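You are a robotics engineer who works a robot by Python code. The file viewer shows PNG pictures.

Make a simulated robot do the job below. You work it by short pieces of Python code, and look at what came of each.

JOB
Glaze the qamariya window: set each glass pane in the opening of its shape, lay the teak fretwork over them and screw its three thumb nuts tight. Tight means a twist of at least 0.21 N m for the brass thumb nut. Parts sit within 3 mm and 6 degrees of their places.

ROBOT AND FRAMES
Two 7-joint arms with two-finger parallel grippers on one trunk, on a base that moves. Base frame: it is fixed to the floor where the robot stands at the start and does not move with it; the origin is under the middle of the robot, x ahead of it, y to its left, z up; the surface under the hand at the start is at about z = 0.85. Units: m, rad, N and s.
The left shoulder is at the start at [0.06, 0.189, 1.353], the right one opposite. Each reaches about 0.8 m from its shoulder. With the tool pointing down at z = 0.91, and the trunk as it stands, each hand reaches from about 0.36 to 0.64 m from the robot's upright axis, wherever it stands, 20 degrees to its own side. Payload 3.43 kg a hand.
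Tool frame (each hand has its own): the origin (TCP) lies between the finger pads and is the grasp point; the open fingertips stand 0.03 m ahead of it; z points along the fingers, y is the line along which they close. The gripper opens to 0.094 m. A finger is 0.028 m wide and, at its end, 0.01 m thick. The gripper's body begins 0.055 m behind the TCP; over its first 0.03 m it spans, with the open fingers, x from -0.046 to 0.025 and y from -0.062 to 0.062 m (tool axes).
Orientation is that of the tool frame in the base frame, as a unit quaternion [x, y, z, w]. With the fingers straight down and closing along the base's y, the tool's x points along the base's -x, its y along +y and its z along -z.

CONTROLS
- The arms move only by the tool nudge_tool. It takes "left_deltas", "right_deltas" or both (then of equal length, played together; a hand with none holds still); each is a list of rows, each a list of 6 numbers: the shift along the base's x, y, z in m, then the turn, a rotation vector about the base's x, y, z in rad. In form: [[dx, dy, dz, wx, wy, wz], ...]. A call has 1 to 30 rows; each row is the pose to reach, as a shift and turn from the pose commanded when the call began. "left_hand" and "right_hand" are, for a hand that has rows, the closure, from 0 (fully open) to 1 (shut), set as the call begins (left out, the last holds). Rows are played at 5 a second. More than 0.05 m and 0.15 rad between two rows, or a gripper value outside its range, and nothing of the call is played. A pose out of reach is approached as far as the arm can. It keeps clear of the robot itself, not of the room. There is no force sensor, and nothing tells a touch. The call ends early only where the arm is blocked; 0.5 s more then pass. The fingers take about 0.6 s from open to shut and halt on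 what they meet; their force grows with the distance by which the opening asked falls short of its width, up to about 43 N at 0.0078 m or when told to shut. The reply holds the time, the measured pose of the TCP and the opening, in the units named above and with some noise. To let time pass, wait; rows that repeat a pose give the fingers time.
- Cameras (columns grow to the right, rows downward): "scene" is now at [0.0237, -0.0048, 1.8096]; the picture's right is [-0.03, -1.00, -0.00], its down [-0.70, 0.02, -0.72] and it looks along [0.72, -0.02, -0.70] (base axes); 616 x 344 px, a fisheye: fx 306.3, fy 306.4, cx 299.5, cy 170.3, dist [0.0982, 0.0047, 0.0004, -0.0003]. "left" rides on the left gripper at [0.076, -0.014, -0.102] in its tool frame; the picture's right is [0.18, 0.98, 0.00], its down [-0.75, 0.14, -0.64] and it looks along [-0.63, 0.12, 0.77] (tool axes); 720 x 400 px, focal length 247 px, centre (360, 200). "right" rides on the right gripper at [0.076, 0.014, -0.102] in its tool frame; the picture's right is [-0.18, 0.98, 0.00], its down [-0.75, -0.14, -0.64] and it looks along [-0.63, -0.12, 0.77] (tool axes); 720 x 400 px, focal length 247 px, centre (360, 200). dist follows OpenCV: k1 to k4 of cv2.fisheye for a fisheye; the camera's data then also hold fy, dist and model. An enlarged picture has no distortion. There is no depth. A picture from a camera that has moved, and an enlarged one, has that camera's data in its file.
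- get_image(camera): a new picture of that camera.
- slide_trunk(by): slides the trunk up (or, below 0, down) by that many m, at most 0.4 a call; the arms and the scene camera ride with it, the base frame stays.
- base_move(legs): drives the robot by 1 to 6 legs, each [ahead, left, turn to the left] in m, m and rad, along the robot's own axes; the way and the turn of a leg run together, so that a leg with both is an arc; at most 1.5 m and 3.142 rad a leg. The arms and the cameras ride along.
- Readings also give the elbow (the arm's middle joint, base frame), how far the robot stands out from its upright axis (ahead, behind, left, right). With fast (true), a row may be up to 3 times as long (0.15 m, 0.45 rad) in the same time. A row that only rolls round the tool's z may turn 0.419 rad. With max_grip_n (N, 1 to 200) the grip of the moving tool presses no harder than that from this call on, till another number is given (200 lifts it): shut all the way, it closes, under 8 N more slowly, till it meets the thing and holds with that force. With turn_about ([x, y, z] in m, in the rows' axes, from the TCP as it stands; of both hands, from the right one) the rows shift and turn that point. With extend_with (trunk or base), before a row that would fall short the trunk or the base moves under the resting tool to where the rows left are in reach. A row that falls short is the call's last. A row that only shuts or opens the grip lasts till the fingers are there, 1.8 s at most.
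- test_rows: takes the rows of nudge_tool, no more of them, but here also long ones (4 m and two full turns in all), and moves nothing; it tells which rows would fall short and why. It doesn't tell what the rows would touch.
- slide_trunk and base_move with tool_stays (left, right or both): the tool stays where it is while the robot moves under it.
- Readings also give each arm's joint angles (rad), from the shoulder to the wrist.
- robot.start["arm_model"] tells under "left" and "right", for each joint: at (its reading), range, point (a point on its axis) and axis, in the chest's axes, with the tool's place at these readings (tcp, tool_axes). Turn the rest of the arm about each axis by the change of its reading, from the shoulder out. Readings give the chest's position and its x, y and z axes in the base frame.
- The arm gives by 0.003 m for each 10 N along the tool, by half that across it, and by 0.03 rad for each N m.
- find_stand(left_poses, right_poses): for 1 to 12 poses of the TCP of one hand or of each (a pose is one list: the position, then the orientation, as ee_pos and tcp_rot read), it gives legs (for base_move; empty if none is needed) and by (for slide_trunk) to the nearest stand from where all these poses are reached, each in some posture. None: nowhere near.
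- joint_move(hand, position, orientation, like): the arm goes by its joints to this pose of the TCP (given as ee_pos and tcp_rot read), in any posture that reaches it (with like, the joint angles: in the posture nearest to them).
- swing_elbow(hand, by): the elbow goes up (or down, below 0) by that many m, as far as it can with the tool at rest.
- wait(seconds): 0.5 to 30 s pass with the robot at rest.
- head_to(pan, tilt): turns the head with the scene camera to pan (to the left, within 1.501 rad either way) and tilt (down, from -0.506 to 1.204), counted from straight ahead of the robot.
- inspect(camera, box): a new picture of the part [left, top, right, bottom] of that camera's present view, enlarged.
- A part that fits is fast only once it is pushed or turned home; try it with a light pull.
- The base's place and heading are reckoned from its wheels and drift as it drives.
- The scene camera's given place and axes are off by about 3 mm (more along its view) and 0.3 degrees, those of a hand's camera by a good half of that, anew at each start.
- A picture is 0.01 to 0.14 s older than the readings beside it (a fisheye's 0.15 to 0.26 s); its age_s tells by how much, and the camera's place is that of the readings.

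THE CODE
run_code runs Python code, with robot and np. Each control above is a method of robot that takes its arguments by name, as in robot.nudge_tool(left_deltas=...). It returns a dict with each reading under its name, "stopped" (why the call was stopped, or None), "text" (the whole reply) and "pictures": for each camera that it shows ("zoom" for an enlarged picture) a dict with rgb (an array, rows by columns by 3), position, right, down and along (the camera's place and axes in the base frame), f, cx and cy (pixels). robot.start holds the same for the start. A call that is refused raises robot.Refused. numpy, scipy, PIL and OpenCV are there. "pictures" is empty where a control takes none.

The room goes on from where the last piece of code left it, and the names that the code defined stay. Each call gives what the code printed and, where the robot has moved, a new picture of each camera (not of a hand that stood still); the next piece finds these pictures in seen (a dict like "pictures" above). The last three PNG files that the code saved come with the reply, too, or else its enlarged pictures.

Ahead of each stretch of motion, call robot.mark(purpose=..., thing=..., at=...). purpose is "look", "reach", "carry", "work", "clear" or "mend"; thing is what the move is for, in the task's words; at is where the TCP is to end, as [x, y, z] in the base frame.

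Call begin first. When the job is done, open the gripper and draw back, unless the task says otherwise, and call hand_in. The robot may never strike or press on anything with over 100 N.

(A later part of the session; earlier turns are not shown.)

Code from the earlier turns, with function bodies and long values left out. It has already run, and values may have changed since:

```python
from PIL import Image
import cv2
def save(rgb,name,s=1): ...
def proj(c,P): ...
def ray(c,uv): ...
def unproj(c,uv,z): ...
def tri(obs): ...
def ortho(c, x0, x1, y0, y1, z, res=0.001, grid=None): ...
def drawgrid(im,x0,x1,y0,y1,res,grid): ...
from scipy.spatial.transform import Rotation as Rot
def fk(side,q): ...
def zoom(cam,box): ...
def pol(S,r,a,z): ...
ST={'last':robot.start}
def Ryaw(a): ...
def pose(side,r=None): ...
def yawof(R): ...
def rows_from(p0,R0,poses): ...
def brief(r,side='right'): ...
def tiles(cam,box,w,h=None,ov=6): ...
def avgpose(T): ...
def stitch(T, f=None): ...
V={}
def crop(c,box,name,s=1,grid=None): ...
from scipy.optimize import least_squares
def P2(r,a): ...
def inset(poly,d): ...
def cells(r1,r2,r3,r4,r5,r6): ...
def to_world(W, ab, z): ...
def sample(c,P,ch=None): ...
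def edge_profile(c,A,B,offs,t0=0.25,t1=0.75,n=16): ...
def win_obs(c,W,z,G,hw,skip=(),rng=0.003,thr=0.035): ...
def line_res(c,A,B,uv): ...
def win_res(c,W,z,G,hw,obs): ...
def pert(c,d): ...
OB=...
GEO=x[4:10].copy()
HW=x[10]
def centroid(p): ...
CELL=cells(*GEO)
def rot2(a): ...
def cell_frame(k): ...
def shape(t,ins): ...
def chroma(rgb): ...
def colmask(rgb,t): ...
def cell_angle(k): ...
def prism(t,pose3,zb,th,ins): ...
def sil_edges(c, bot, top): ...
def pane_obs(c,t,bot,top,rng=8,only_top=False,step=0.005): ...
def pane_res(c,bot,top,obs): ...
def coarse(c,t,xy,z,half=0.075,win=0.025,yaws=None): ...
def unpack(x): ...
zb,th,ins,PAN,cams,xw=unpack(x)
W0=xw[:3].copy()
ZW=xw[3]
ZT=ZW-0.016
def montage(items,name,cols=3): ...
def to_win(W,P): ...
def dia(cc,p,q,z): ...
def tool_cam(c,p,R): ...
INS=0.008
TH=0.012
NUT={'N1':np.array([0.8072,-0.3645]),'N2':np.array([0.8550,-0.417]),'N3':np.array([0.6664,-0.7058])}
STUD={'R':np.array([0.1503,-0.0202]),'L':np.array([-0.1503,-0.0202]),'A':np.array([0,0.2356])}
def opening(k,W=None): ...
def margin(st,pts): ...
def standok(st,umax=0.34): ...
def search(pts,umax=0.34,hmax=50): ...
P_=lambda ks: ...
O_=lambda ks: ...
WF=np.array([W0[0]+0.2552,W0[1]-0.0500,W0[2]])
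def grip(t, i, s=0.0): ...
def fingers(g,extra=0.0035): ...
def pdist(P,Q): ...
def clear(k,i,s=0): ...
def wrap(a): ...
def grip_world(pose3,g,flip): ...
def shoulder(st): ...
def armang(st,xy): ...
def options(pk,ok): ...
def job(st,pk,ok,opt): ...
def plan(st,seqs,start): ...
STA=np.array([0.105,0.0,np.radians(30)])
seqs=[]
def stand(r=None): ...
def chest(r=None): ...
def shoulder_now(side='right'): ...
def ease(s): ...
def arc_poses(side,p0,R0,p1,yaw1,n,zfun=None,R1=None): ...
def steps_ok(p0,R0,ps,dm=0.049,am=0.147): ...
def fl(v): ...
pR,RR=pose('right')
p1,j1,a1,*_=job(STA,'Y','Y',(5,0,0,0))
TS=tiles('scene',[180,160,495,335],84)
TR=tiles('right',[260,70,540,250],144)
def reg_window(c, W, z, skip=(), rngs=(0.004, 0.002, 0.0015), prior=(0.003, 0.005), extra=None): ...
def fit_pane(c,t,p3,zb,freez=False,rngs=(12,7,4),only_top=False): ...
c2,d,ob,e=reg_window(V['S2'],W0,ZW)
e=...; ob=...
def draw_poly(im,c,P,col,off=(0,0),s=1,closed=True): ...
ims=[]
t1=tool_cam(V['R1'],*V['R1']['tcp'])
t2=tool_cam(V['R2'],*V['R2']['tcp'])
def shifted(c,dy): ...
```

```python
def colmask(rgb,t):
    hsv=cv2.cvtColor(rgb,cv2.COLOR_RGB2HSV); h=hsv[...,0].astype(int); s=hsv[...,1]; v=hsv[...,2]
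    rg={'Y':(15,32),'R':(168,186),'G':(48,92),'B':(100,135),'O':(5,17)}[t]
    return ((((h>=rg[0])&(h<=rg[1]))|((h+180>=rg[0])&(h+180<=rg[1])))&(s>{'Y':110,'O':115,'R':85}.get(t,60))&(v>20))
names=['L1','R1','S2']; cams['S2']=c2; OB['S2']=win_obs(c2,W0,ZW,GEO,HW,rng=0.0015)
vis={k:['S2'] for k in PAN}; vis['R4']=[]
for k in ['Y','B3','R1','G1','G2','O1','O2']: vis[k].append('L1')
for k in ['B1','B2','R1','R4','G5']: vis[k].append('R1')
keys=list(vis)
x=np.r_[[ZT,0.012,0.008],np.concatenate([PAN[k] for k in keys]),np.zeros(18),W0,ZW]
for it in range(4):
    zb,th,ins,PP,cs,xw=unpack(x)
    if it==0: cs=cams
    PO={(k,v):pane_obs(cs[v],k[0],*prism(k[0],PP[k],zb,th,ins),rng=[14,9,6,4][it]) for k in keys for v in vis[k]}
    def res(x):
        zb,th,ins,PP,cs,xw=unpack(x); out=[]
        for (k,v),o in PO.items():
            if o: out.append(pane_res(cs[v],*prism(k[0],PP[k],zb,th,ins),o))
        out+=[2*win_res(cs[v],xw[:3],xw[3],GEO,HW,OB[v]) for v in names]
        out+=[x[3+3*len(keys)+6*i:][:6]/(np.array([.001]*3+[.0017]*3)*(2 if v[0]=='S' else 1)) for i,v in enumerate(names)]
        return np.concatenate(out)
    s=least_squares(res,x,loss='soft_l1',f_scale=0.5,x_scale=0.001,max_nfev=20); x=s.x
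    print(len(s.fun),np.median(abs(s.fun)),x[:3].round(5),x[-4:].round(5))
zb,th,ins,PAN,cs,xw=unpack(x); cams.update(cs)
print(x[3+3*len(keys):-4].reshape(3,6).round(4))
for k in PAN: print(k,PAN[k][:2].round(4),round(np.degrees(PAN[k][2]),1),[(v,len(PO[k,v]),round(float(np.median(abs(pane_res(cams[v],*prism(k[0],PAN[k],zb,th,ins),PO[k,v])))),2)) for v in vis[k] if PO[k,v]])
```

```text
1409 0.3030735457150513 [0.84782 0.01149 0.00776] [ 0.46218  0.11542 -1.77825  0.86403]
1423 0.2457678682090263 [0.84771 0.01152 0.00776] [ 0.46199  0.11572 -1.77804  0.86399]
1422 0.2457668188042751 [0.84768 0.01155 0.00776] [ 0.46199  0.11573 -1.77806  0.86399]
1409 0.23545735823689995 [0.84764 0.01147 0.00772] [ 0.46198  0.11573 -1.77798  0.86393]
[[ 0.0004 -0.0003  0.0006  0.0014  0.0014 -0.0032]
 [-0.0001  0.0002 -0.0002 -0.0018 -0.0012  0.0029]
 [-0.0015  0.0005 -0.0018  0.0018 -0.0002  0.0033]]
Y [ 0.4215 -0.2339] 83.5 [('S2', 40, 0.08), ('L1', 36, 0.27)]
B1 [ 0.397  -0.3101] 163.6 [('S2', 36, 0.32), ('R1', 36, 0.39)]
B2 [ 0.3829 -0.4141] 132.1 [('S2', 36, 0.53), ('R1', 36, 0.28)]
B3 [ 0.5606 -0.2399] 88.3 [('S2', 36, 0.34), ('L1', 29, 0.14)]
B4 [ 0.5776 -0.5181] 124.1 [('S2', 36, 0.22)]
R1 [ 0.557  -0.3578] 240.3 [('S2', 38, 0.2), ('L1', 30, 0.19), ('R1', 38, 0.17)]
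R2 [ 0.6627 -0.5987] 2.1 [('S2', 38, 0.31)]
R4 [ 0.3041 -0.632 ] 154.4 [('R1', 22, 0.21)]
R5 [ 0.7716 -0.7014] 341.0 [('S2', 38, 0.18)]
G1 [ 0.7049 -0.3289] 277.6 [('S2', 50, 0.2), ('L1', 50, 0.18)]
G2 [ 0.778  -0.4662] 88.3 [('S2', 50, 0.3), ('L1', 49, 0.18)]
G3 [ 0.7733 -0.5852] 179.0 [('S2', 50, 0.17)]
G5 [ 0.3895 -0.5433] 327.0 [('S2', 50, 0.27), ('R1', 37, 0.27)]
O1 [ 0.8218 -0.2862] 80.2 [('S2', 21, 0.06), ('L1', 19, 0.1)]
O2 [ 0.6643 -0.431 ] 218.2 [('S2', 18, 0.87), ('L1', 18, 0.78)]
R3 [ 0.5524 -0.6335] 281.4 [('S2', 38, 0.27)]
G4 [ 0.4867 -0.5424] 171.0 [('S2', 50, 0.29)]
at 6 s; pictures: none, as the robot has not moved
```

```python
W0=xw[:3].copy(); ZW=xw[3]; ZT=zb; TH=0.0115; INS=0.00772
ims=[]
for k in ['O1','O2']:
    best=None
    for a in np.arange(0,360,20):
        x_,ob,e=fit_pane(cams['L1'],'O',np.r_[PAN[k][:2],np.radians(a)],ZT,rngs=(20,12,7,4))
        rr=np.sqrt(np.mean(pane_res(cams['L1'],*prism('O',x_[:3],ZT,TH,INS),ob)**2)) if len(ob)>15 else 99
        if rr<3: print(k,a,x_[:2].round(4),round(np.degrees(x_[2])%360,1),len(ob),round(rr,2))
        if best is None or rr<best[0]: best=(rr,x_)
    PAN[k]=best[1][:3]
    for v in ['L1','S2']:
        c=cams[v]; bot,top=prism('O',PAN[k],ZT,TH,INS); p=proj(c,top.mean(0)).astype(int); b=[p[0]-70,p[1]-50,p[0]+70,p[1]+50]
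        im=crop(c,b,None,4).copy(); draw_poly(im,c,top,(255,255,0),b[:2],4); draw_poly(im,c,bot,(0,255,255),b[:2],4); ims.append(im)
save(np.vstack([np.hstack(ims[:2]),np.hstack(ims[2:])]),'a.png')
```

```text
O1 0 [ 0.8208 -0.2846] 338.9 20 0.73
O1 20 [ 0.8208 -0.2846] 338.9 20 0.73
O1 60 [ 0.8217 -0.2862] 80.3 23 1.37
O1 80 [ 0.8217 -0.2862] 80.3 23 1.37
O1 100 [ 0.8217 -0.2862] 80.3 23 1.37
O1 160 [ 0.8234 -0.2841] 209.4 29 0.2
O1 180 [ 0.8234 -0.2841] 209.5 29 0.17
O1 200 [ 0.8234 -0.2841] 209.5 29 0.17
O1 220 [ 0.8234 -0.2841] 209.5 29 0.17
O1 240 [ 0.8234 -0.2841] 209.5 29 0.17
O1 280 [ 0.8214 -0.2837] 311.3 17 2.85
O1 300 [ 0.8208 -0.2846] 338.9 20 0.73
O1 320 [ 0.8208 -0.2846] 338.9 20 0.73
O1 340 [ 0.8208 -0.2846] 338.9 20 0.73
O2 0 [ 0.6613 -0.4318] 346.7 24 1.29
O2 20 [ 0.6613 -0.4318] 346.7 24 1.3
O2 60 [ 0.6613 -0.4322] 90.7 16 2.08
O2 80 [ 0.6613 -0.4323] 90.8 16 2.08
O2 100 [ 0.6613 -0.4323] 90.7 16 2.1
O2 120 [ 0.6642 -0.4325] 118.8 16 1.24
O2 140 [ 0.6641 -0.4325] 118.8 16 1.18
O2 160 [ 0.6642 -0.4325] 118.8 16 1.11
O2 180 [ 0.6642 -0.4313] 218.4 24 2.09
O2 200 [ 0.6642 -0.4314] 218.6 24 1.89
O2 220 [ 0.6642 -0.4314] 218.6 24 1.89
O2 240 [ 0.6642 -0.4314] 218.6 24 1.89
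O2 260 [ 0.6642 -0.4315] 219.2 20 2.27
O2 280 [ 0.6613 -0.4318] 346.6 24 1.29
O2 300 [ 0.6613 -0.4318] 346.6 24 1.28
O2 320 [ 0.6613 -0.4318] 346.6 24 1.29
O2 340 [ 0.6613 -0.4318] 346.6 24 1.29
Traceback (most recent call last):
  File "code26", line 15, in <module>
    save(np.vstack([np.hstack(ims[:2]),np.hstack(ims[2:])]),'a.png')
         ~~~~~~~~~^^^^^^^^^^^^^^^^^^^^^^^^^^^^^^^^^^^^^^^^^
ValueError: all the input array dimensions except for the concatenation axis must match exactly, but along dimension 1, the array at index 0 has size 1120 and the array at index 1 has size 1048
at 6 s; pictures: none, as the robot has not moved
```

```python
def grid_save(ims,name,cols):
    h=max(i.shape[0] for i in ims); w=max(i.shape[1] for i in ims)
    ims=[cv2.copyMakeBorder(i,0,h-i.shape[0],0,w-i.shape[1],cv2.BORDER_CONSTANT) for i in ims]
    while len(ims)%cols: ims.append(np.zeros_like(ims[0]))
    Image.fromarray(np.vstack([np.hstack(ims[i:i+cols]) for i in range(0,len(ims),cols)])).save(name)
x_,ob,e=fit_pane(cams['S2'],'O',np.r_[0.6613,-0.4318,np.radians(347)],ZT); PAN['O2']=x_[:3]; print(x_,np.degrees(x_[2]),len(ob),e)
ims=[]
for k in ['O1','O2']:
    for v in ['L1','S2']:
        c=cams[v]; bot,top=prism('O',PAN[k],ZT,TH,INS); p=proj(c,top.mean(0)).astype(int); b=[max(0,p[0]-70),p[1]-50,p[0]+70,p[1]+50]
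        im=crop(c,b,None,3).copy(); draw_poly(im,c,top,(255,255,0),b[:2],3); draw_poly(im,c,bot,(0,255,255),b[:2],3); ims.append(im)
grid_save(ims,'a.png',4)
```

```text
[ 0.66198458 -0.43052737  6.09402053  0.84764232] 349.16165673334916 29 0.1250955437436847
at 6 s; pictures: a.png
```

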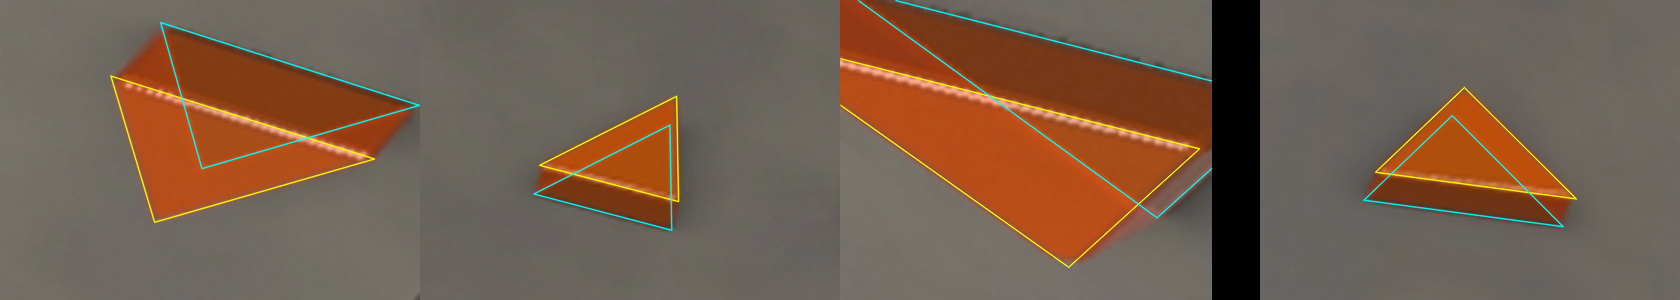

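```python
_opt=options
def options(pk,ok):
    o=_opt(pk,ok)
    if ok=='G162': o=[w for w in o if w[0]==3]
    if ok=='G18': o=[w for w in o if w[0]==2]
    return o
PA=plan(STA,seqs,(np.array([0.42,-0.23]),np.radians(-7))); print(PA[0])
for w in PA[2]: print(w)
def leg_to(st):
    s0=stand(); d=(st[:2]-s0[:2])@rot2(s0[2]); th=wrap(st[2]-s0[2])
    if abs(th)>1e-4: d=(rot2(-th/2)@d)*(th/2)/np.sin(th/2)
    return fl([d[0],d[1],th])
print(leg_to(STA))
robot.mark(purpose='reach',thing='yellow glass pane',at=fl(np.r_[p1,0.884]))
r=robot.base_move(legs=[leg_to(STA)]); ST['last']=r; brief(r); print(r['robot x, y, heading'],r['chest position'])
r=robot.head_to(pan=-0.55,tilt=0.95); ST['last']=r; brief(r); print(r['robot x, y, heading'])
```

```text
277.35504334963855
('Y', 'Y', (5, 0, 0, 0), -6, -102, 23, -148)
('O2', 'O180', (0, 0, 0, 0), -101, -102, -65, -158)
('G5', 'G126', (3, 0, 0, 1), -114, -57, -43, -98)
('G1', 'G90', (2, 0, 0, 0), -1, 69, 22, 41)
('G4', 'G162', (3, -0.005, 0, 1), 90, -21, 150, -74)
('R4', 'R162', (3, 0, 0, 0), -8, -102, 76, -154)
('R1', 'R126', (3, 0, 0, 1), -102, 42, -66, -2)
('B1', 'B144', (1, 0, 1, 1), 34, 93, 85, 45)
('B2', 'B108', (0, 0, 1, 0), 81, 135, 146, 99)
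[0.1025633578024379, -0.026893115517594463, 0.528598775598299]
t 7.8 right [ 0.4174 -0.2338  0.9915] yaw -6.77 tilt [0. 0.] w 0.06 q [1.054, 0.628, 0.857, 2.002, 0.0, -0.346, -0.417] stopped None
[0.1018, 0.0025, 0.523] [0.1027, -0.0005, 1.3549]
t 9.2 right [ 0.4177 -0.2319  0.9915] yaw -6.77 tilt [0. 0.] w 0.06 q [1.054, 0.628, 0.857, 2.002, 0.0, -0.346, -0.415] stopped None
[0.1018, 0.0025, 0.521]
at 9 s; pictures: scene, right, left
```

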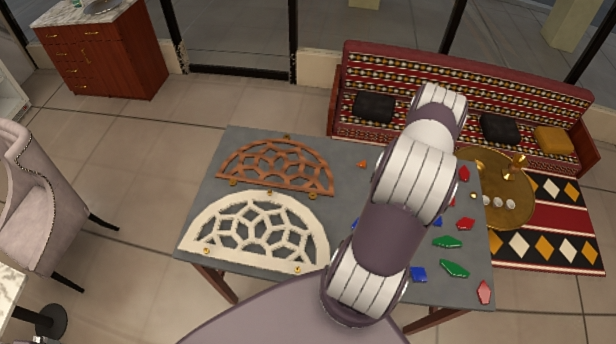

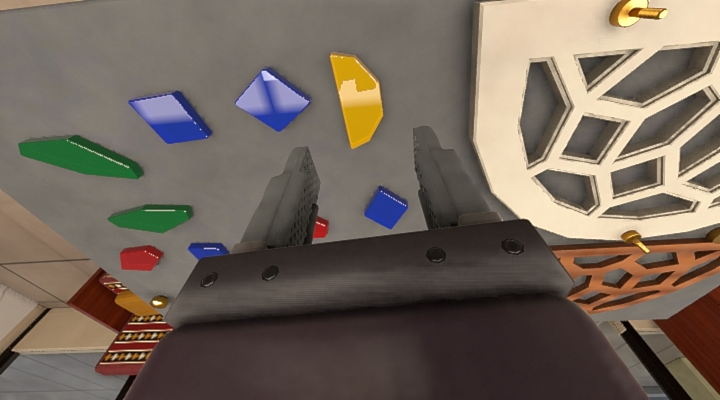

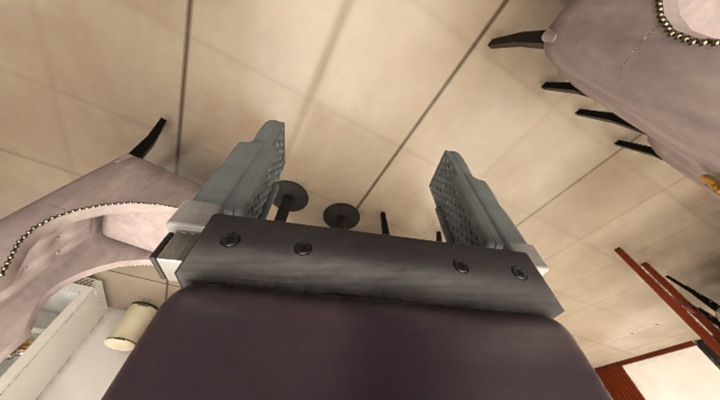

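```python
TCp=np.array([0.0761,0.0124,-0.1029])
_M=np.stack([t2['right'],t2['down'],t2['along']],1); TCR=Rot.from_matrix(_M)
LOG=[]; OFF=np.zeros(4)   # map = reading + OFF (x,y,z shift, yaw about the window's centre)
def r2m(p,R):
    q=p.copy(); q[:2]=rot2(OFF[3])@(p[:2]-W0[:2])+W0[:2]; return q+OFF[:3],Rot.from_rotvec([0,0,OFF[3]])*R
def setcam(c,p,R):
    e=dict(c); M=(R*TCR).as_matrix(); e.update(position=p+R.apply(TCp),right=M[:,0],down=M[:,1],along=M[:,2]); return e
def cam2tool(c):
    R=Rot.from_matrix(np.stack([c['right'],c['down'],c['along']],1))*TCR.inv(); return c['position']-R.apply(TCp),R
def shot(box=(0,0,720,300),w=144):
    c=stitch(tiles('right',box,w)); c['given']={k:c[k] for k in('position','right','down','along')}
    c['tcp']=pose('right'); c['w']=ST['last']['right_width']
    return setcam(c,*r2m(*c['tcp']))
def handmask(c):
    # pixels covered by the gripper itself
    H,Wd=c['rgb'].shape[:2]; m=np.zeros((H,Wd),np.uint8); t=tool_cam(c,*cam2tool(c)); w=c['w']/2
    for sg in(1,-1):
        for (z0,z1,y0,y1,hx) in[(0.0305,0.005,0,0.0135,0.0145),(0.009,-0.06,-0.003,0.024,0.016)]:
            P=np.array([[x,sg*(w+y),z] for x in(-hx,hx) for y in(y0,y1) for z in(z0,z1)])
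            cv2.fillConvexPoly(m,cv2.convexHull(proj(t,P).astype(np.int32)),1)
    P=np.array([(178,262),(200,240),(480,212),(545,205),(580,235),(600,400),(120,400)],float)
    cv2.fillPoly(m,[((P-[360,200])*c['f']/247+[c['cx'],c['cy']]).astype(np.int32)],1)
    return cv2.dilate(m,np.ones((9,9),np.uint8))
def unmasked(m,uv):
    u,v=int(uv[0]),int(uv[1]); return 0<=v<m.shape[0] and 0<=u<m.shape[1] and not m[v,u]
LYING=set(PAN); SET={}
def blockmask(c,m,extra=()):
    m=m.copy()
    for P in extra: cv2.fillConvexPoly(m,cv2.convexHull(proj(c,P).astype(np.int32)),1)
    return cv2.dilate(m,np.ones((7,7),np.uint8))
def localize(c,use_win=True,skip=(),extra=None,rngs=((0.005,26),(0.003,12),(0.0015,6),(0.001,4)),verbose=True):
    d=np.zeros(6); hm=handmask(c); H,Wd=hm.shape
    for rg,rp in rngs:
        cc=pert(c,d); bm=blockmask(cc,hm,[np.vstack(prism(k[0],p,ZW-.004,.012,INS)) for k,p in SET.items()])
        if extra is not None: bm=bm|extra
        ob=[o for o in win_obs(cc,W0,ZW,GEO,HW,skip=list(SET),rng=rg) if unmasked(bm,o['uv'])] if use_win else []
        po={}
        for k in LYING:
            if k in skip: continue
            b,t=prism(k[0],PAN[k],ZT,TH,INS); dd=t.mean(0)-cc['position']
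            if dd@cc['along']<0.05 or np.linalg.norm(dd)>0.42: continue
            o=[w for w in pane_obs(cc,k[0],b,t,rng=rp) if unmasked(bm,w[2])]
            if len(o)>5: po[k]=(b,t,o)
        def f(d):
            cc=pert(c,d); out=[2*win_res(cc,W0,ZW,GEO,HW,ob)] if ob else []
            out+=[0.35*pane_res(cc,*v) for v in po.values()]
            return np.concatenate(out+[0.3*d/np.array([.005]*3+[.002,.002,.005])])
        s=least_squares(f,d,loss='soft_l1',f_scale=0.5,x_scale=0.001); d=s.x
    cc=pert(c,d); cc['nobs']=(len(ob),{k:len(v[2]) for k,v in po.items()}); cc['hm']=hm; cc['ob']=ob
    e=np.median(abs(win_res(cc,W0,ZW,GEO,HW,ob))) if ob else None
    if verbose: print('loc d(mm,mrad)',(d*1000).round(1),'win',len(ob),e and round(e,2),{k:(len(v[2]),round(float(np.median(abs(pane_res(cc,*v)))),2)) for k,v in po.items()})
    return cc
def overlay(c,name='a.png',polys=(),s=0.4,box=None):
    box=box or [0,0,c['rgb'].shape[1],c['rgb'].shape[0]]; box=[max(0,int(b)) for b in box]
    im=crop(c,box,None,s).copy()
    for P,col in polys:
        if ((P-c['position'])@c['along']).min()>0.02: draw_poly(im,c,P,col,box[:2],s)
    if name: save(im,name)
    return im
c=shot(); cc=localize(c)
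p,R=cam2tool(cc); print(p,np.degrees(yawof(R)),np.degrees(R.apply([0,0,1])[:2]))
polys=[(to_world(W0,inset(CELL[k],HW),ZW),(255,0,0)) for k in CELL]+[(prism(k[0],PAN[k],ZT,TH,INS)[1],(0,255,255)) for k in LYING]
_=overlay(cc,'a.png',polys,0.45)
```

```text
loc d(mm,mrad) [ 2.   1.8 -2.2 -2.   0.9  8.5] win 71 0.03 {'Y': (40, 0.46), 'G5': (40, 0.2), 'B3': (25, 0.44), 'B1': (36, 1.45), 'B2': (28, 0.4)}
[ 0.41980653 -0.22971009  0.98925145] -6.2804600367118075 [-0.05049555 -0.11724336]
at 9 s; pictures: a.png
```

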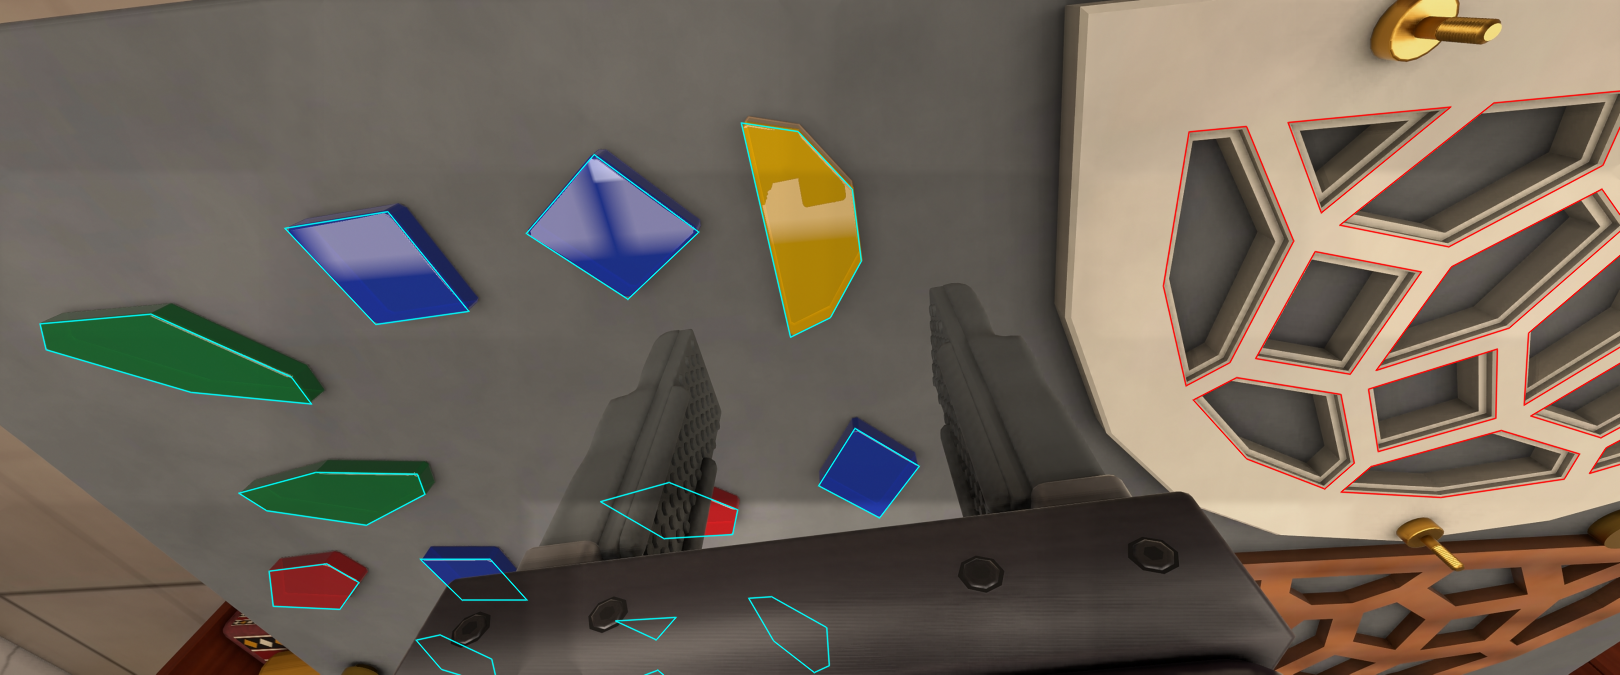

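```python
def update_off(c,cc,gain=1.0):
    global OFF
    p,R=cam2tool(cc); pr,Rr=c['tcp']; new=np.zeros(4); new[3]=wrap(yawof(R)-yawof(Rr))
    yaw=OFF[3]+gain*(new[3]-OFF[3])*0.5
    q=pr.copy(); q[:2]=rot2(yaw)@(pr[:2]-W0[:2])+W0[:2]; new[:3]=p-q
    OFF=np.r_[OFF[:3]+gain*(new[:3]-OFF[:3]),yaw]
    LOG.append((p,R,pr,Rr,c['given']))
CUR={}
def setcur(cc): p,R=cam2tool(cc); CUR.update(p=p,yaw=yawof(R),R=R)
def yaw_rows(path):
    # path: list of (p,yaw) in the map; rows are shifts and turns from the present pose
    out=[]; yp=CUR['yaw']; acc=0
    for p,y in path:
        d=np.array(p)-CUR['p']; d[:2]=rot2(-OFF[3])@d[:2]; acc+=wrap(y-yp); yp=y
        out.append(fl(list(d)+[0,0,wrap(acc)]))
    return out
def run(path,hand=None,grip_n=None,test=False,quiet=False):
    rows=yaw_rows(path); kw={}
    if test:
        t=robot.test_rows(right_deltas=rows)['text']
        if 'every row' not in t: raise RuntimeError(t)
    if hand is not None: kw['right_hand']=float(hand)
    if grip_n is not None: kw['max_grip_n']=grip_n
    r=robot.nudge_tool(right_deltas=rows,**kw); ST['last']=r
    CUR.update(p=np.array(path[-1][0],float),yaw=path[-1][1])
    p,R=r2m(*pose('right'))
    if not quiet or r['stopped']: print('t',r['clock'],'err mm',((p-CUR['p'])*1000).round(1),'yaw err %.2f'%np.degrees(wrap(yawof(R)-CUR['yaw'])),'tilt',np.degrees(R.apply([0,0,1])[:2]).round(2),'w',r['right_width'],'j7',r['right_joint angles'][6],'stopped',r['stopped'])
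    if r['stopped']: raise RuntimeError(r['text'])
    return r
def clos(w): return float(np.clip(1-w/0.094,0,1))
def descend_path(p1,y1,fr):
    # sideways correction early, then straight down; fr = share of the height done at each row
    p0,y0=CUR['p'],CUR['yaw']; out=[]
    for f in fr:
        s=min(1,f/0.6); out.append((np.r_[p0[:2]+(p1[:2]-p0[:2])*s,p0[2]+(p1[2]-p0[2])*f],y0+wrap(y1-y0)*s))
    return out
def mark(purpose,thing,p): robot.mark(purpose=purpose,thing=thing,at=fl(np.round(np.array(p)-OFF[:3],4)))
COL={'Y':'yellow','O':'orange','G':'green','R':'red','B':'blue'}
update_off(c,cc); setcur(cc); print(OFF)
x_,ob,e=fit_pane(cc,'Y',PAN['Y'],ZT,rngs=(6,4)); print(x_[:3]-PAN['Y'],e)
g=grip('Y',5,0); xy,yw=grip_world(PAN['Y'],g,0); ZG=ZT+0.0055+0.030
tgt=np.r_[xy,ZG]; mark('reach','yellow glass pane',tgt)
r=run(descend_path(tgt,yw,[0.15,0.42,0.68,0.86,0.96,1]),test=True)
```

```text
[ 0.00063141  0.00237464 -0.00224855  0.00424216]
[-0.00024629  0.00009216  0.0007657 ] 0.5911745232016088
t 10.8 err mm [ 1.4 -0.1  0.1] yaw err -0.06 tilt [0. 0.] w 0.06 j7 -0.417 stopped None
at 11 s; pictures: scene, right
```

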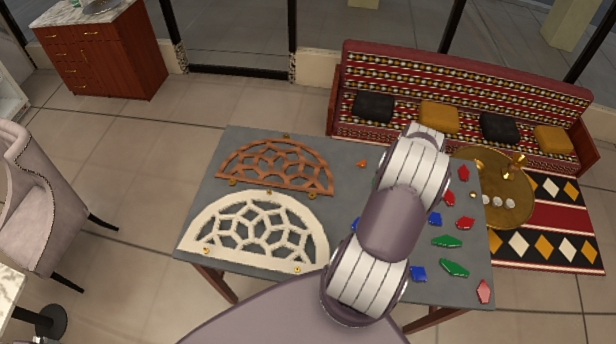

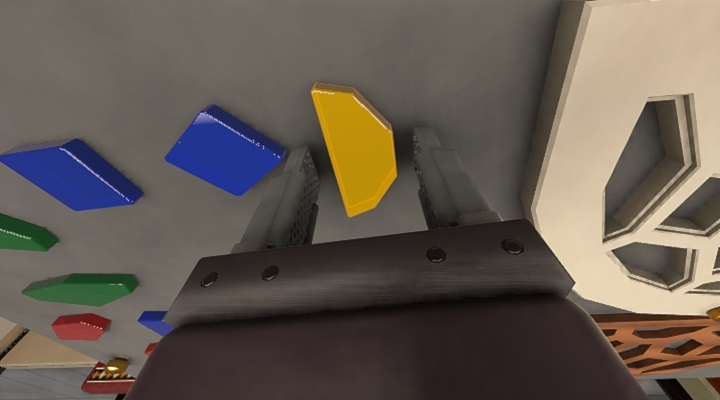

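```python
c=shot(); cc=localize(c); p,R=cam2tool(cc); print(((p-CUR['p'])*1000).round(2),np.degrees(wrap(yawof(R)-CUR['yaw'])),np.degrees(R.apply([0,0,1])[:2]))
def fing_world(xy,yaw,w,thick=0.012):
    return fingers((np.array(xy),yaw+np.pi/2,w),thick-0.01)
def pick_clear(pk,xy,yaw,w):
    out={}
    for k in LYING:
        d=min(pdist(f,prism(k[0],PAN[k],0,0,INS)[0][:,:2]) for f in fing_world(xy,yaw,w))
        if d<0.012: out[k]=round(d*1000,1)
    for k,n_ in NUT.items():
        d=min(pdist(f,n_+0.0145*np.array([P2(1,a) for a in range(0,360,20)])) for f in fing_world(xy,yaw,w))
        if d<0.012: out[k]=round(d*1000,1)
    return {k:float(v) for k,v in out.items()}
print(pick_clear('Y',p[:2],yawof(R),0.06))
for pk,ok,opt,*_ in PA[2]:
    g=grip(pk[0],opt[0],opt[1]); xy,yw=grip_world(PAN[pk],g,opt[3]); print(pk,pick_clear(pk,xy,yw,g[2]+0.016))
x_,ob,e=fit_pane(cc,'Y',PAN['Y'],ZT,rngs=(8,4),freez=True); print(x_-np.r_[PAN['Y'],ZT],e,len(ob))
b,t=prism('Y',x_[:3],x_[3],TH,INS)
_=overlay(cc,'a.png',[(b,(0,255,255)),(t,(255,0,0))],1.0,[1000,350,2400,1200])
```

```text
loc d(mm,mrad) [-0.5 -0.3  0.  -1.1  1.8  4.6] win 24 0.12 {'Y': (35, 0.45), 'G5': (14, 0.49), 'G4': (24, 0.63), 'B1': (26, 0.39), 'B2': (27, 0.4)}
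[ 0.79 -0.15  0.01] 0.208244254446222 [-0.10235708 -0.06293977]
{'Y': 11.4, 'B1': 3.8}
Y {'Y': 8.0, 'B1': 7.4}
O2 {'O2': 8.0}
G5 {'G5': 8.0}
G1 {'G1': 8.0}
G4 {'G4': 8.0}
R4 {'R4': 8.0}
R1 {'R1': 8.0}
B1 {'B1': 8.0}
B2 {'B2': 8.0}
[-0.00056375  0.00027784  0.00095299  0.00078745] 0.37637563012070707 50
at 11 s; pictures: a.png
```

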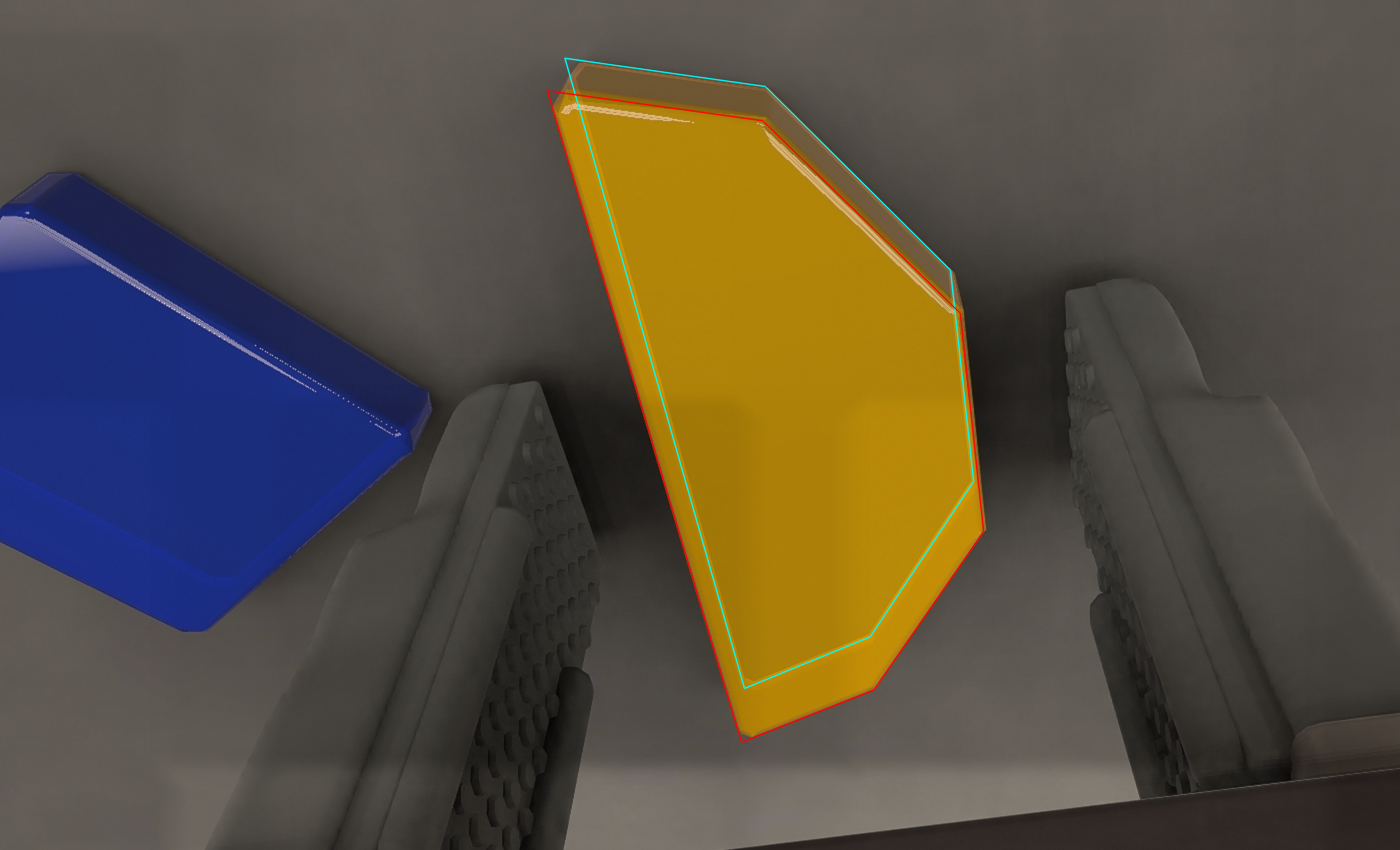

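```python
_SH={}
def shp(t,ins):
    k=(t,round(ins,9))
    if k not in _SH:
        if len(_SH)>5000:_SH.clear()
        _SH[k]=shape(t,ins)
    return _SH[k]
PG=[0.0075,0.012,0.0008]
def rings(t,x,pg=None,tilt=None):
    ins,th,bv=PG if pg is None else pg
    out=[]
    for i_,z in((ins+bv,0),(ins,bv),(ins,th-bv),(ins+bv,th)):
        p=shp(t,i_)@rot2(x[2]).T; out.append(np.c_[p,np.full(len(p),z)])
    out=np.array(out)
    if tilt is not None: out=out@Rot.from_rotvec([tilt[0],tilt[1],0]).as_matrix().T
    return out+np.array([x[0],x[1],x[3]])
def sil_ring(c,RG):
    n=RG.shape[1]; lv=[]; up=RG[2,0]-RG[1,0]; up/=np.linalg.norm(up)
    for i in range(n):
        j=(i+1)%n; e=RG[1,j]-RG[1,i]; no=np.cross(e,up); no/=np.linalg.norm(no)
        d=RG[:,i]-c['position']; lv.append(int(np.argmax((d@no)/(-(d@up)))))
    return lv
def pobs(c,t,RG,rng=8,step=0.003,mask=None,strict=False):
    lv=sil_ring(c,RG); obs=[]; n=RG.shape[1]; cen=proj(c,RG.mean((0,1))); H,Wd=c['rgb'].shape[:2]
    for i in range(n):
        A,B=RG[lv[i],i],RG[lv[i],(i+1)%n]; L=np.linalg.norm(B-A); m=0.0035/L
        a,b=proj(c,A),proj(c,B); e=(b-a)/np.linalg.norm(b-a); nr=np.array([e[1],-e[0]])
        if nr@(a-cen)<0: nr=-nr
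        for s_ in np.linspace(m,1-m,max(2,int(L/step))):
            p=proj(c,A+(B-A)*s_)
            if not(rng+5<p[0]<Wd-rng-5 and rng+5<p[1]<H-rng-5): continue
            if mask is not None and not unmasked(mask,p): continue
            o=np.arange(-rng-5,rng+5.01,0.25)
            uv=(p+o[None,:,None]*nr+np.arange(-2,3)[:,None,None]*e).astype(np.float32)
            S=cv2.remap(c['rgb'],uv[...,0],uv[...,1],cv2.INTER_LINEAR)
            mk=colmask(S,t).mean(0); S=S.astype(float).mean(0); ins=np.where(mk>0.5)[0]
            if len(ins)<4 or ins[-1]>len(o)-18 or ins[-1]<14: continue
            j=ins[-1]; ci=S[j-14:j-8].mean(0); co=S[j+10:j+16].mean(0); d=co-ci
            if np.linalg.norm(d)<15: continue
            g=(S-ci)@d/(d@d); seg=np.clip(g[j-10:j+12],0,1); off=o[j-10]-0.125+0.25*(1-seg).sum()
            obs.append((i,lv[i],p+nr*off))
    return obs
def pres(c,RG,obs):
    n=RG.shape[1]; I=np.array([o[0] for o in obs]); Lv=np.array([o[1] for o in obs])
    return line_res(c,RG[Lv,I],RG[Lv,(I+1)%n],np.array([o[2] for o in obs]))
def fitp(c,t,x0,freez=False,rngs=(12,7,4),mask=None,tilt=False):
    x=np.r_[x0,0,0]; z0=x0[3]
    for rg in rngs:
        ob=pobs(c,t,rings(t,x,tilt=x[4:]),rng=rg,mask=mask)
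        if len(ob)<8: return x,ob,99
        f=lambda x:np.r_[pres(c,rings(t,x,tilt=x[4:]),ob),(x[3]-z0)/(0.004 if freez else 1e-5),x[4:]/(0.03 if tilt else 1e-5)]
        s=least_squares(f,x,loss='soft_l1',f_scale=0.4,x_scale=[.001,.001,.02,.001,.02,.02]); x=s.x
    return x,ob,float(np.median(abs(s.fun[:-3])))
V['G0']=cc; cams['G0']=cc
vis2={k:list(v) for k,v in vis.items()}
for k in ['Y','B1','B2','G5']: vis2[k].append('G0')
vn=['L1','R1','S2','G0']; OB['G0']=cc['ob']; base={v:cams[v] for v in vn}
x=np.r_[ZT,PG,np.concatenate([PAN[k] for k in keys]),np.zeros(24)]
def unp(x): return x[0],x[1:4],{k:x[4+3*i:7+3*i] for i,k in enumerate(keys)},{v:pert(base[v],x[4+3*len(keys)+6*i:][:6]) for i,v in enumerate(vn)}
for it in range(3):
    zb,pg,PP,cs=unp(x)
    PO={(k,v):pobs(cs[v],k[0],rings(k[0],np.r_[PP[k],zb],pg),rng=[8,5,4][it],step=0.005,mask=cc['hm'] if v=='G0' else None) for k in keys for v in vis2[k]}
    def res(x):
        zb,pg,PP,cs=unp(x); RGs={k:rings(k[0],np.r_[PP[k],zb],pg) for k in keys}
        out=[pres(cs[v],RGs[k],o) for (k,v),o in PO.items() if o]
        out+=[2*win_res(cs[v],W0,ZW,GEO,HW,OB[v]) for v in vn]
        return np.concatenate(out+[x[-24:]/0.003])
    s=least_squares(res,x,loss='soft_l1',f_scale=0.4,x_scale=0.001,max_nfev=15); x=s.x
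    print(len(s.fun),np.median(abs(s.fun)),x[:4].round(5))
zb,pg,PP,cs=unp(x); print((x[-24:]*1000).reshape(4,6).round(2))
for k in ['Y','B1','B2','G5']: print(k,((PP[k]-PAN[k])*1000).round(2),[(v,len(PO[k,v]),round(float(np.median(abs(pres(cs[v],rings(k[0],np.r_[PP[k],zb],pg),PO[k,v])))),2)) for v in vis2[k] if PO[k,v]])
```

```text
1555 0.18687660741628065 [0.84798 0.00755 0.01168 0.00038]
1555 0.18228746982515398 [0.84797 0.00753 0.01171 0.00042]
1554 0.18396969912949324 [0.84797 0.00753 0.0117  0.00042]
[[ 0.07  0.29  0.05 -0.48  0.17 -0.35]
 [-0.13  0.04 -0.01 -0.11 -0.23 -0.07]
 [-0.12  0.37 -0.15 -0.25 -0.16 -0.2 ]
 [-0.26  0.19  0.05 -1.09 -0.85 -0.46]]
Y [-0.34  0.24  0.05] [('S2', 40, 0.12), ('L1', 35, 0.22), ('G0', 40, 0.19)]
B1 [-0.39  0.08  1.89] [('S2', 36, 0.33), ('R1', 36, 0.22), ('G0', 27, 0.11)]
B2 [-0.18  0.26  4.33] [('S2', 36, 0.4), ('R1', 36, 0.18), ('G0', 28, 0.14)]
G5 [-0.1   0.38 -0.46] [('S2', 50, 0.24), ('R1', 34, 0.16), ('G0', 14, 0.42)]
at 11 s; pictures: none, as the robot has not moved
```

```python
PG=[0.00753,0.0117,0.0004]; ZT=zb; PAN=PP; INS=0.0075; TH=0.012; cams.update(cs)
def localize(c,use_win=True,skip=(),extra=None,rngs=((0.005,26),(0.003,12),(0.0015,6),(0.001,4)),verbose=True):
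    d=np.zeros(6); hm=handmask(c)
    for rg,rp in rngs:
        cc=pert(c,d); bm=blockmask(cc,hm,[np.vstack(prism(k[0],p,ZW-.004,.012,INS)) for k,p in SET.items()])
        if extra is not None: bm=bm|extra
        ob=[o for o in win_obs(cc,W0,ZW,GEO,HW,skip=list(SET),rng=rg) if unmasked(bm,o['uv'])] if use_win else []
        po={}
        for k in LYING:
            if k in skip: continue
            RG=rings(k[0],np.r_[PAN[k],ZT]); dd=RG.mean((0,1))-cc['position']
            if dd@cc['along']<0.05 or np.linalg.norm(dd)>0.42: continue
            o=pobs(cc,k[0],RG,rng=rp,step=0.005,mask=bm)
            if len(o)>5: po[k]=(RG,o)
        def f(d):
            cc=pert(c,d); out=[2*win_res(cc,W0,ZW,GEO,HW,ob)] if ob else []
            out+=[0.35*pres(cc,*v) for v in po.values()]
            return np.concatenate(out+[0.3*d/np.array([.005]*3+[.002,.002,.005])])
        s=least_squares(f,d,loss='soft_l1',f_scale=0.5,x_scale=0.001); d=s.x
    cc=pert(c,d); cc['hm']=hm; cc['ob']=ob
    e=np.median(abs(win_res(cc,W0,ZW,GEO,HW,ob))) if ob else None
    if verbose: print('loc d',(d*1000).round(1),'win',len(ob),e and round(e,2),{k:(len(v[1]),round(float(np.median(abs(pres(cc,*v)))),2)) for k,v in po.items()})
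    return cc
CIRC=np.array([P2(1,a) for a in range(0,360,30)])
WINPOLY=np.array([[.2535,-.038]]+[P2(0.2535,a) for a in range(18,163,18)]+[[-.2535,-.038]])
def obstacles(skip=()):
    O=[(k,prism(k[0],PAN[k],0,0,INS)[0][:,:2],ZT+.012) for k in LYING if k not in skip]
    O+=[('set'+k,prism(k[0],p,0,0,INS)[0][:,:2],ZW+.008) for k,p in SET.items() if 'set'+k not in skip]
    O+=[(k,n_+.0145*CIRC,ZT+.02) for k,n_ in NUT.items() if k not in skip]
    O+=[('window',to_world(W0,WINPOLY,0)[:,:2],ZW),('fret',to_world(WF,WINPOLY,0)[:,:2],ZT+.01)]
    for k,s_ in STUD.items():
        q=to_world(W0,s_,0)[:2]; O+=[('stud'+k,q+.0032*CIRC,ZW+.031),('collar'+k,q+.0093*CIRC,ZW+.0082)]
    return O
def path_clear(path,w,held=None,skip=(),lo=0.0,hi=1.0):
    # smallest gap of fingers and load to the things on the table along the path
    pts=[(CUR['p'],CUR['yaw'])]+list(path); best={}; O=obstacles(skip); n=len(pts)-1
    for u in np.arange(lo*n,hi*n+1e-6,0.25):
        i=min(int(u),n-1); f=u-i; p=pts[i][0]*(1-f)+np.array(pts[i+1][0])*f; y=pts[i][1]+wrap(pts[i+1][1]-pts[i][1])*f
        B=[(F,p[2]-.03) for F in fing_world(p[:2],y,w,0.011)]+[(F,p[2]-.008) for F in fing_world(p[:2],y,w,0.022)]
        if held is not None: B.append((held[0]@rot2(y).T+p[:2],p[2]+held[1]))
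        for nm,Q,zt in O:
            for F,zb_ in B:
                if zb_-zt>0.015 or np.linalg.norm(F.mean(0)-Q.mean(0))>(0.4 if nm in('window','fret') else 0.14): continue
                d=max(pdist(F,Q),zb_-zt)
                if d<best.get(nm,(0.008,))[0]: best[nm]=(d,u)
    return {k:(round(float(v[0])*1000,1),float(v[1])) for k,v in best.items()}
def travel(p1,y1,zc,first=0.016,last=0.008,pre=()):
    p0,y0=CUR['p'],CUR['yaw']; S,h=shoulder_now(); S=S+OFF[:2]
    f=lambda p:(np.hypot(*(p[:2]-S)),h+wrap(np.arctan2(p[1]-S[1],p[0]-S[0])-h))
    (r0,a0),(r1,a1)=f(p0),f(p1); y0=a0+wrap(y0-a0); y1=a1+wrap(y1-a1)
    sm=lambda s:3*s*s-2*s**3
    for n in range(5,29):
        path=[(p0+[0,0,first],y0)] if first else []; z0=p0[2]+first
        for k in range(1,n+1):
            u=k/n; s=0.6*u+0.4*sm(u) if n>16 else 0.3*u+0.7*sm(u)
            z=min(z0+0.02*k,zc,p1[2]+last*(n-k>0)+0.017*max(0,n-k-1)); z=max(z,min(z0,p1[2])) if k<n else p1[2]
            path.append((pol(S,r0+(r1-r0)*s,a0+(a1-a0)*s,z),y0+(y1-y0)*s))
        q=[(p0,y0)]+path
        if all(np.linalg.norm(b[0]-a[0])<0.049 and abs(b[1]-a[1])<0.148 for a,b in zip(q,q[1:])): return list(pre)+path
    raise RuntimeError('too long')
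setcur(V['G0'])
r=run([(CUR['p'],CUR['yaw'])],hand=1.0,grip_n=20)
g=grip('Y',5,0); xy,yw=grip_world(opening('Y'),g,0); ZH=ZW+0.014+0.0355
def held_poly(t,g,flip): return (shp(t,INS)-g[0])@rot2(g[1]-np.pi/2+np.pi*flip)
path=travel(np.r_[xy,ZH],yw,0.95); print(len(path),path_clear(path,g[2],(held_poly('Y',g,0),-.0355),skip=['Y']))
```

```text
t 12.7 err mm [ 0.3 -0.4 -0.1] yaw err -0.27 tilt [-0.11  0.01] w 0.0371 j7 -0.422 stopped None
17 {}
at 13 s; pictures: scene, right
```

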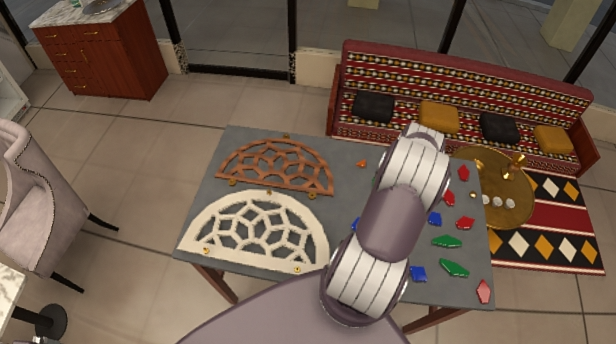

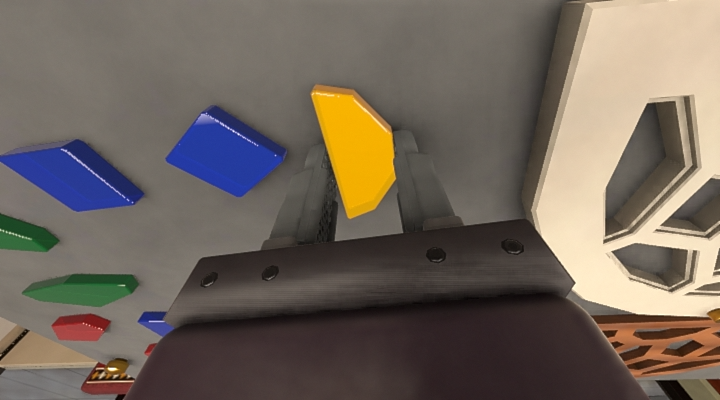

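```python
LYING.discard('Y')
mark('carry','yellow glass pane',np.r_[xy,ZW-.004+.0355])
r=run(path,test=True)
def held_guess(t,g,flip,p,yaw,dz=-0.0355):
    a=yaw-(g[1]-np.pi/2+np.pi*flip); return np.r_[p[:2]-rot2(a)@g[0],a,p[2]+dz]
def measure_held(t,g,flip,ok,sym=0,show=True):
    c=shot(); p,R=cam2tool(c); x0=held_guess(t,g,flip,p,yawof(R))
    ex=np.zeros(c['rgb'].shape[:2],np.uint8); ex=blockmask(c,ex,[np.vstack(prism(t,x0[:3],x0[3]-.002,.016,INS-.003))])
    cc=localize(c,extra=ex); update_off(c,cc,0.5); setcur(cc)
    x0=held_guess(t,g,flip,CUR['p'],CUR['yaw'])
    x_,ob,e=fitp(cc,t,x0,freez=True,rngs=(22,12,6,4),mask=cc['hm'])
    xt,obt,et=fitp(cc,t,x_[:4],freez=True,rngs=(5,4),mask=cc['hm'],tilt=True)
    o=opening(ok); o[2]+=np.pi*sym
    print('in hand vs plan mm',((x_[:2]-x0[:2])@rot2(CUR['yaw'])*1000).round(2),'z',round((x_[3]-x0[3])*1000,2),'yaw',round(np.degrees(wrap(x_[2]-x0[2])),2),'n',len(ob),np.bincount([w[0] for w in ob]),'e',round(e,2))
    print(' with tilt: d',((xt[[0,1,3]]-x_[[0,1,3]])*1000).round(2),'tilt',np.degrees(xt[4:]).round(2),'e',round(et,2))
    print('to opening mm',((o[:2]-x_[:2])*1000).round(2),'yaw',round(np.degrees(wrap(o[2]-x_[2])),2),'height over top',round((x_[3]-ZW)*1000,1),'tool tilt',np.degrees(CUR['R'].apply([0,0,1])[:2]).round(2))
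    if show:
        RG=rings(t,x_); u=proj(cc,RG.mean((0,1)))
        polys=[(RG[1],(0,255,255)),(RG[2],(255,0,255))]+[(to_world(W0,inset(CELL[k],HW),ZW),(255,0,0)) for k in CELL if k not in SET]+[(rings(k[0],np.r_[q,ZW-.004])[2],(255,255,255)) for k,q in SET.items()]
        overlay(cc,'a.png',polys,0.6,[u[0]-950,u[1]-600,u[0]+950,u[1]+520])
    ST['cc']=cc; ST['held']=x_; ST['heldt']=xt
    return x_,o
x_,o=measure_held('Y',g,0,'Y')
```

```text
t 16.7 err mm [0.1 0.5 0.6] yaw err -0.39 tilt [-0.16  0.02] w 0.0371 j7 2.217 stopped None
loc d [-0.9  1.1 -0.2  1.3  2.7  3.7] win 38 0.01 {}
in hand vs plan mm [-0.21 -0.07] z 0.96 yaw -0.25 n 39 [ 7  8  0  4  7 13] e 0.08
 with tilt: d [-0.02  0.03  0.02] tilt [0.07 0.26] e 0.07
to opening mm [ 0.85 -1.9 ] yaw 0.42 height over top 15.4 tool tilt [-0.32  0.09]
at 17 s; pictures: scene, right, a.png
```

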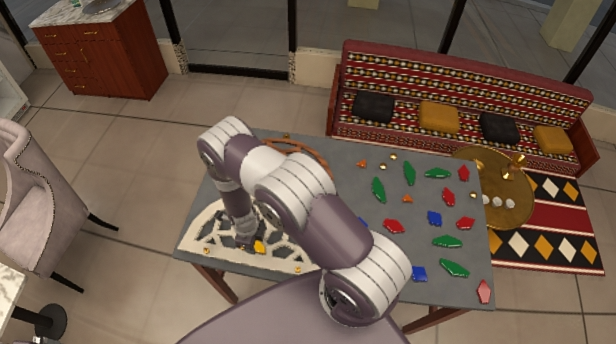

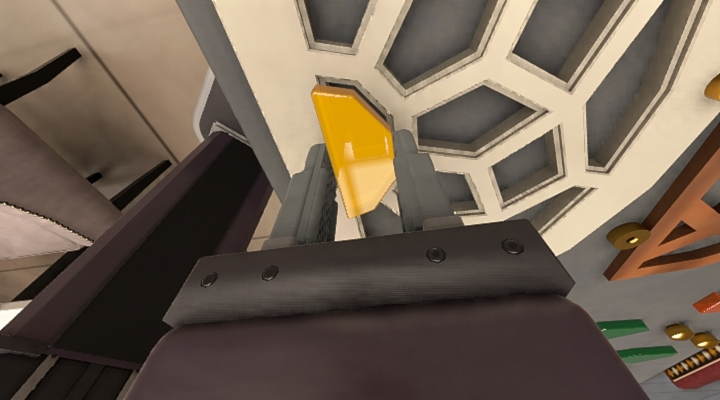

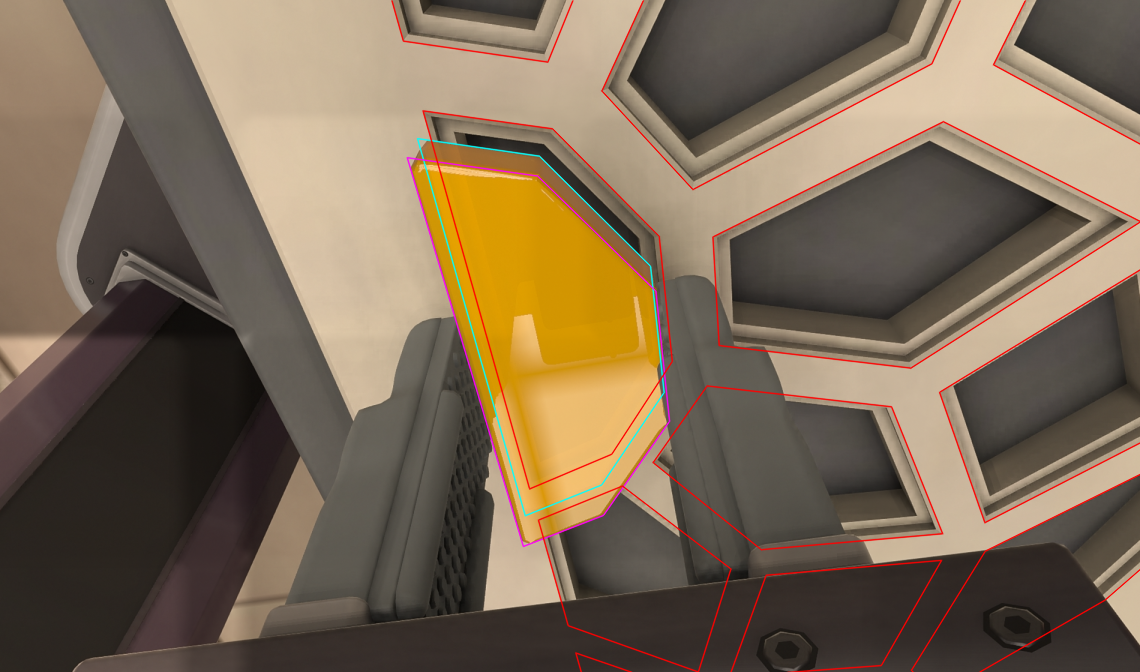

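```python
def lower_path(x_,o,dz=0.0004):
    dy=wrap(o[2]-x_[2]); p0,y0=CUR['p'],CUR['yaw']
    xy=o[:2]+rot2(dy)@(p0[:2]-x_[:2]); z=p0[2]+(ZW-.004+dz-x_[3])
    return [(np.r_[xy,p0[2]+(z-p0[2])*f],y0+dy) for f in(0.2,0.5,0.75,0.92,1)]
r=run(lower_path(x_,o))
x_,o=measure_held('Y',g,0,'Y')
```

```text
t 17.9 err mm [ 0.4  0.3 -0.2] yaw err -0.10 tilt [-0.09 -0.07] w 0.0371 j7 2.201 stopped None
loc d [-0.3 -0.3  0.3  2.6  2.2  3.7] win 32 0.01 {}
in hand vs plan mm [-0.62 -0.02] z 1.42 yaw -0.25 n 44 [ 7  8  0  9  7 13] e 0.26
 with tilt: d [0.14 0.63 1.3 ] tilt [2.02 1.68] e 0.24
to opening mm [-0.28 -0.58] yaw -0.11 height over top -3.1 tool tilt [-0.22  0.07]
at 18 s; pictures: scene, right, a.png
```

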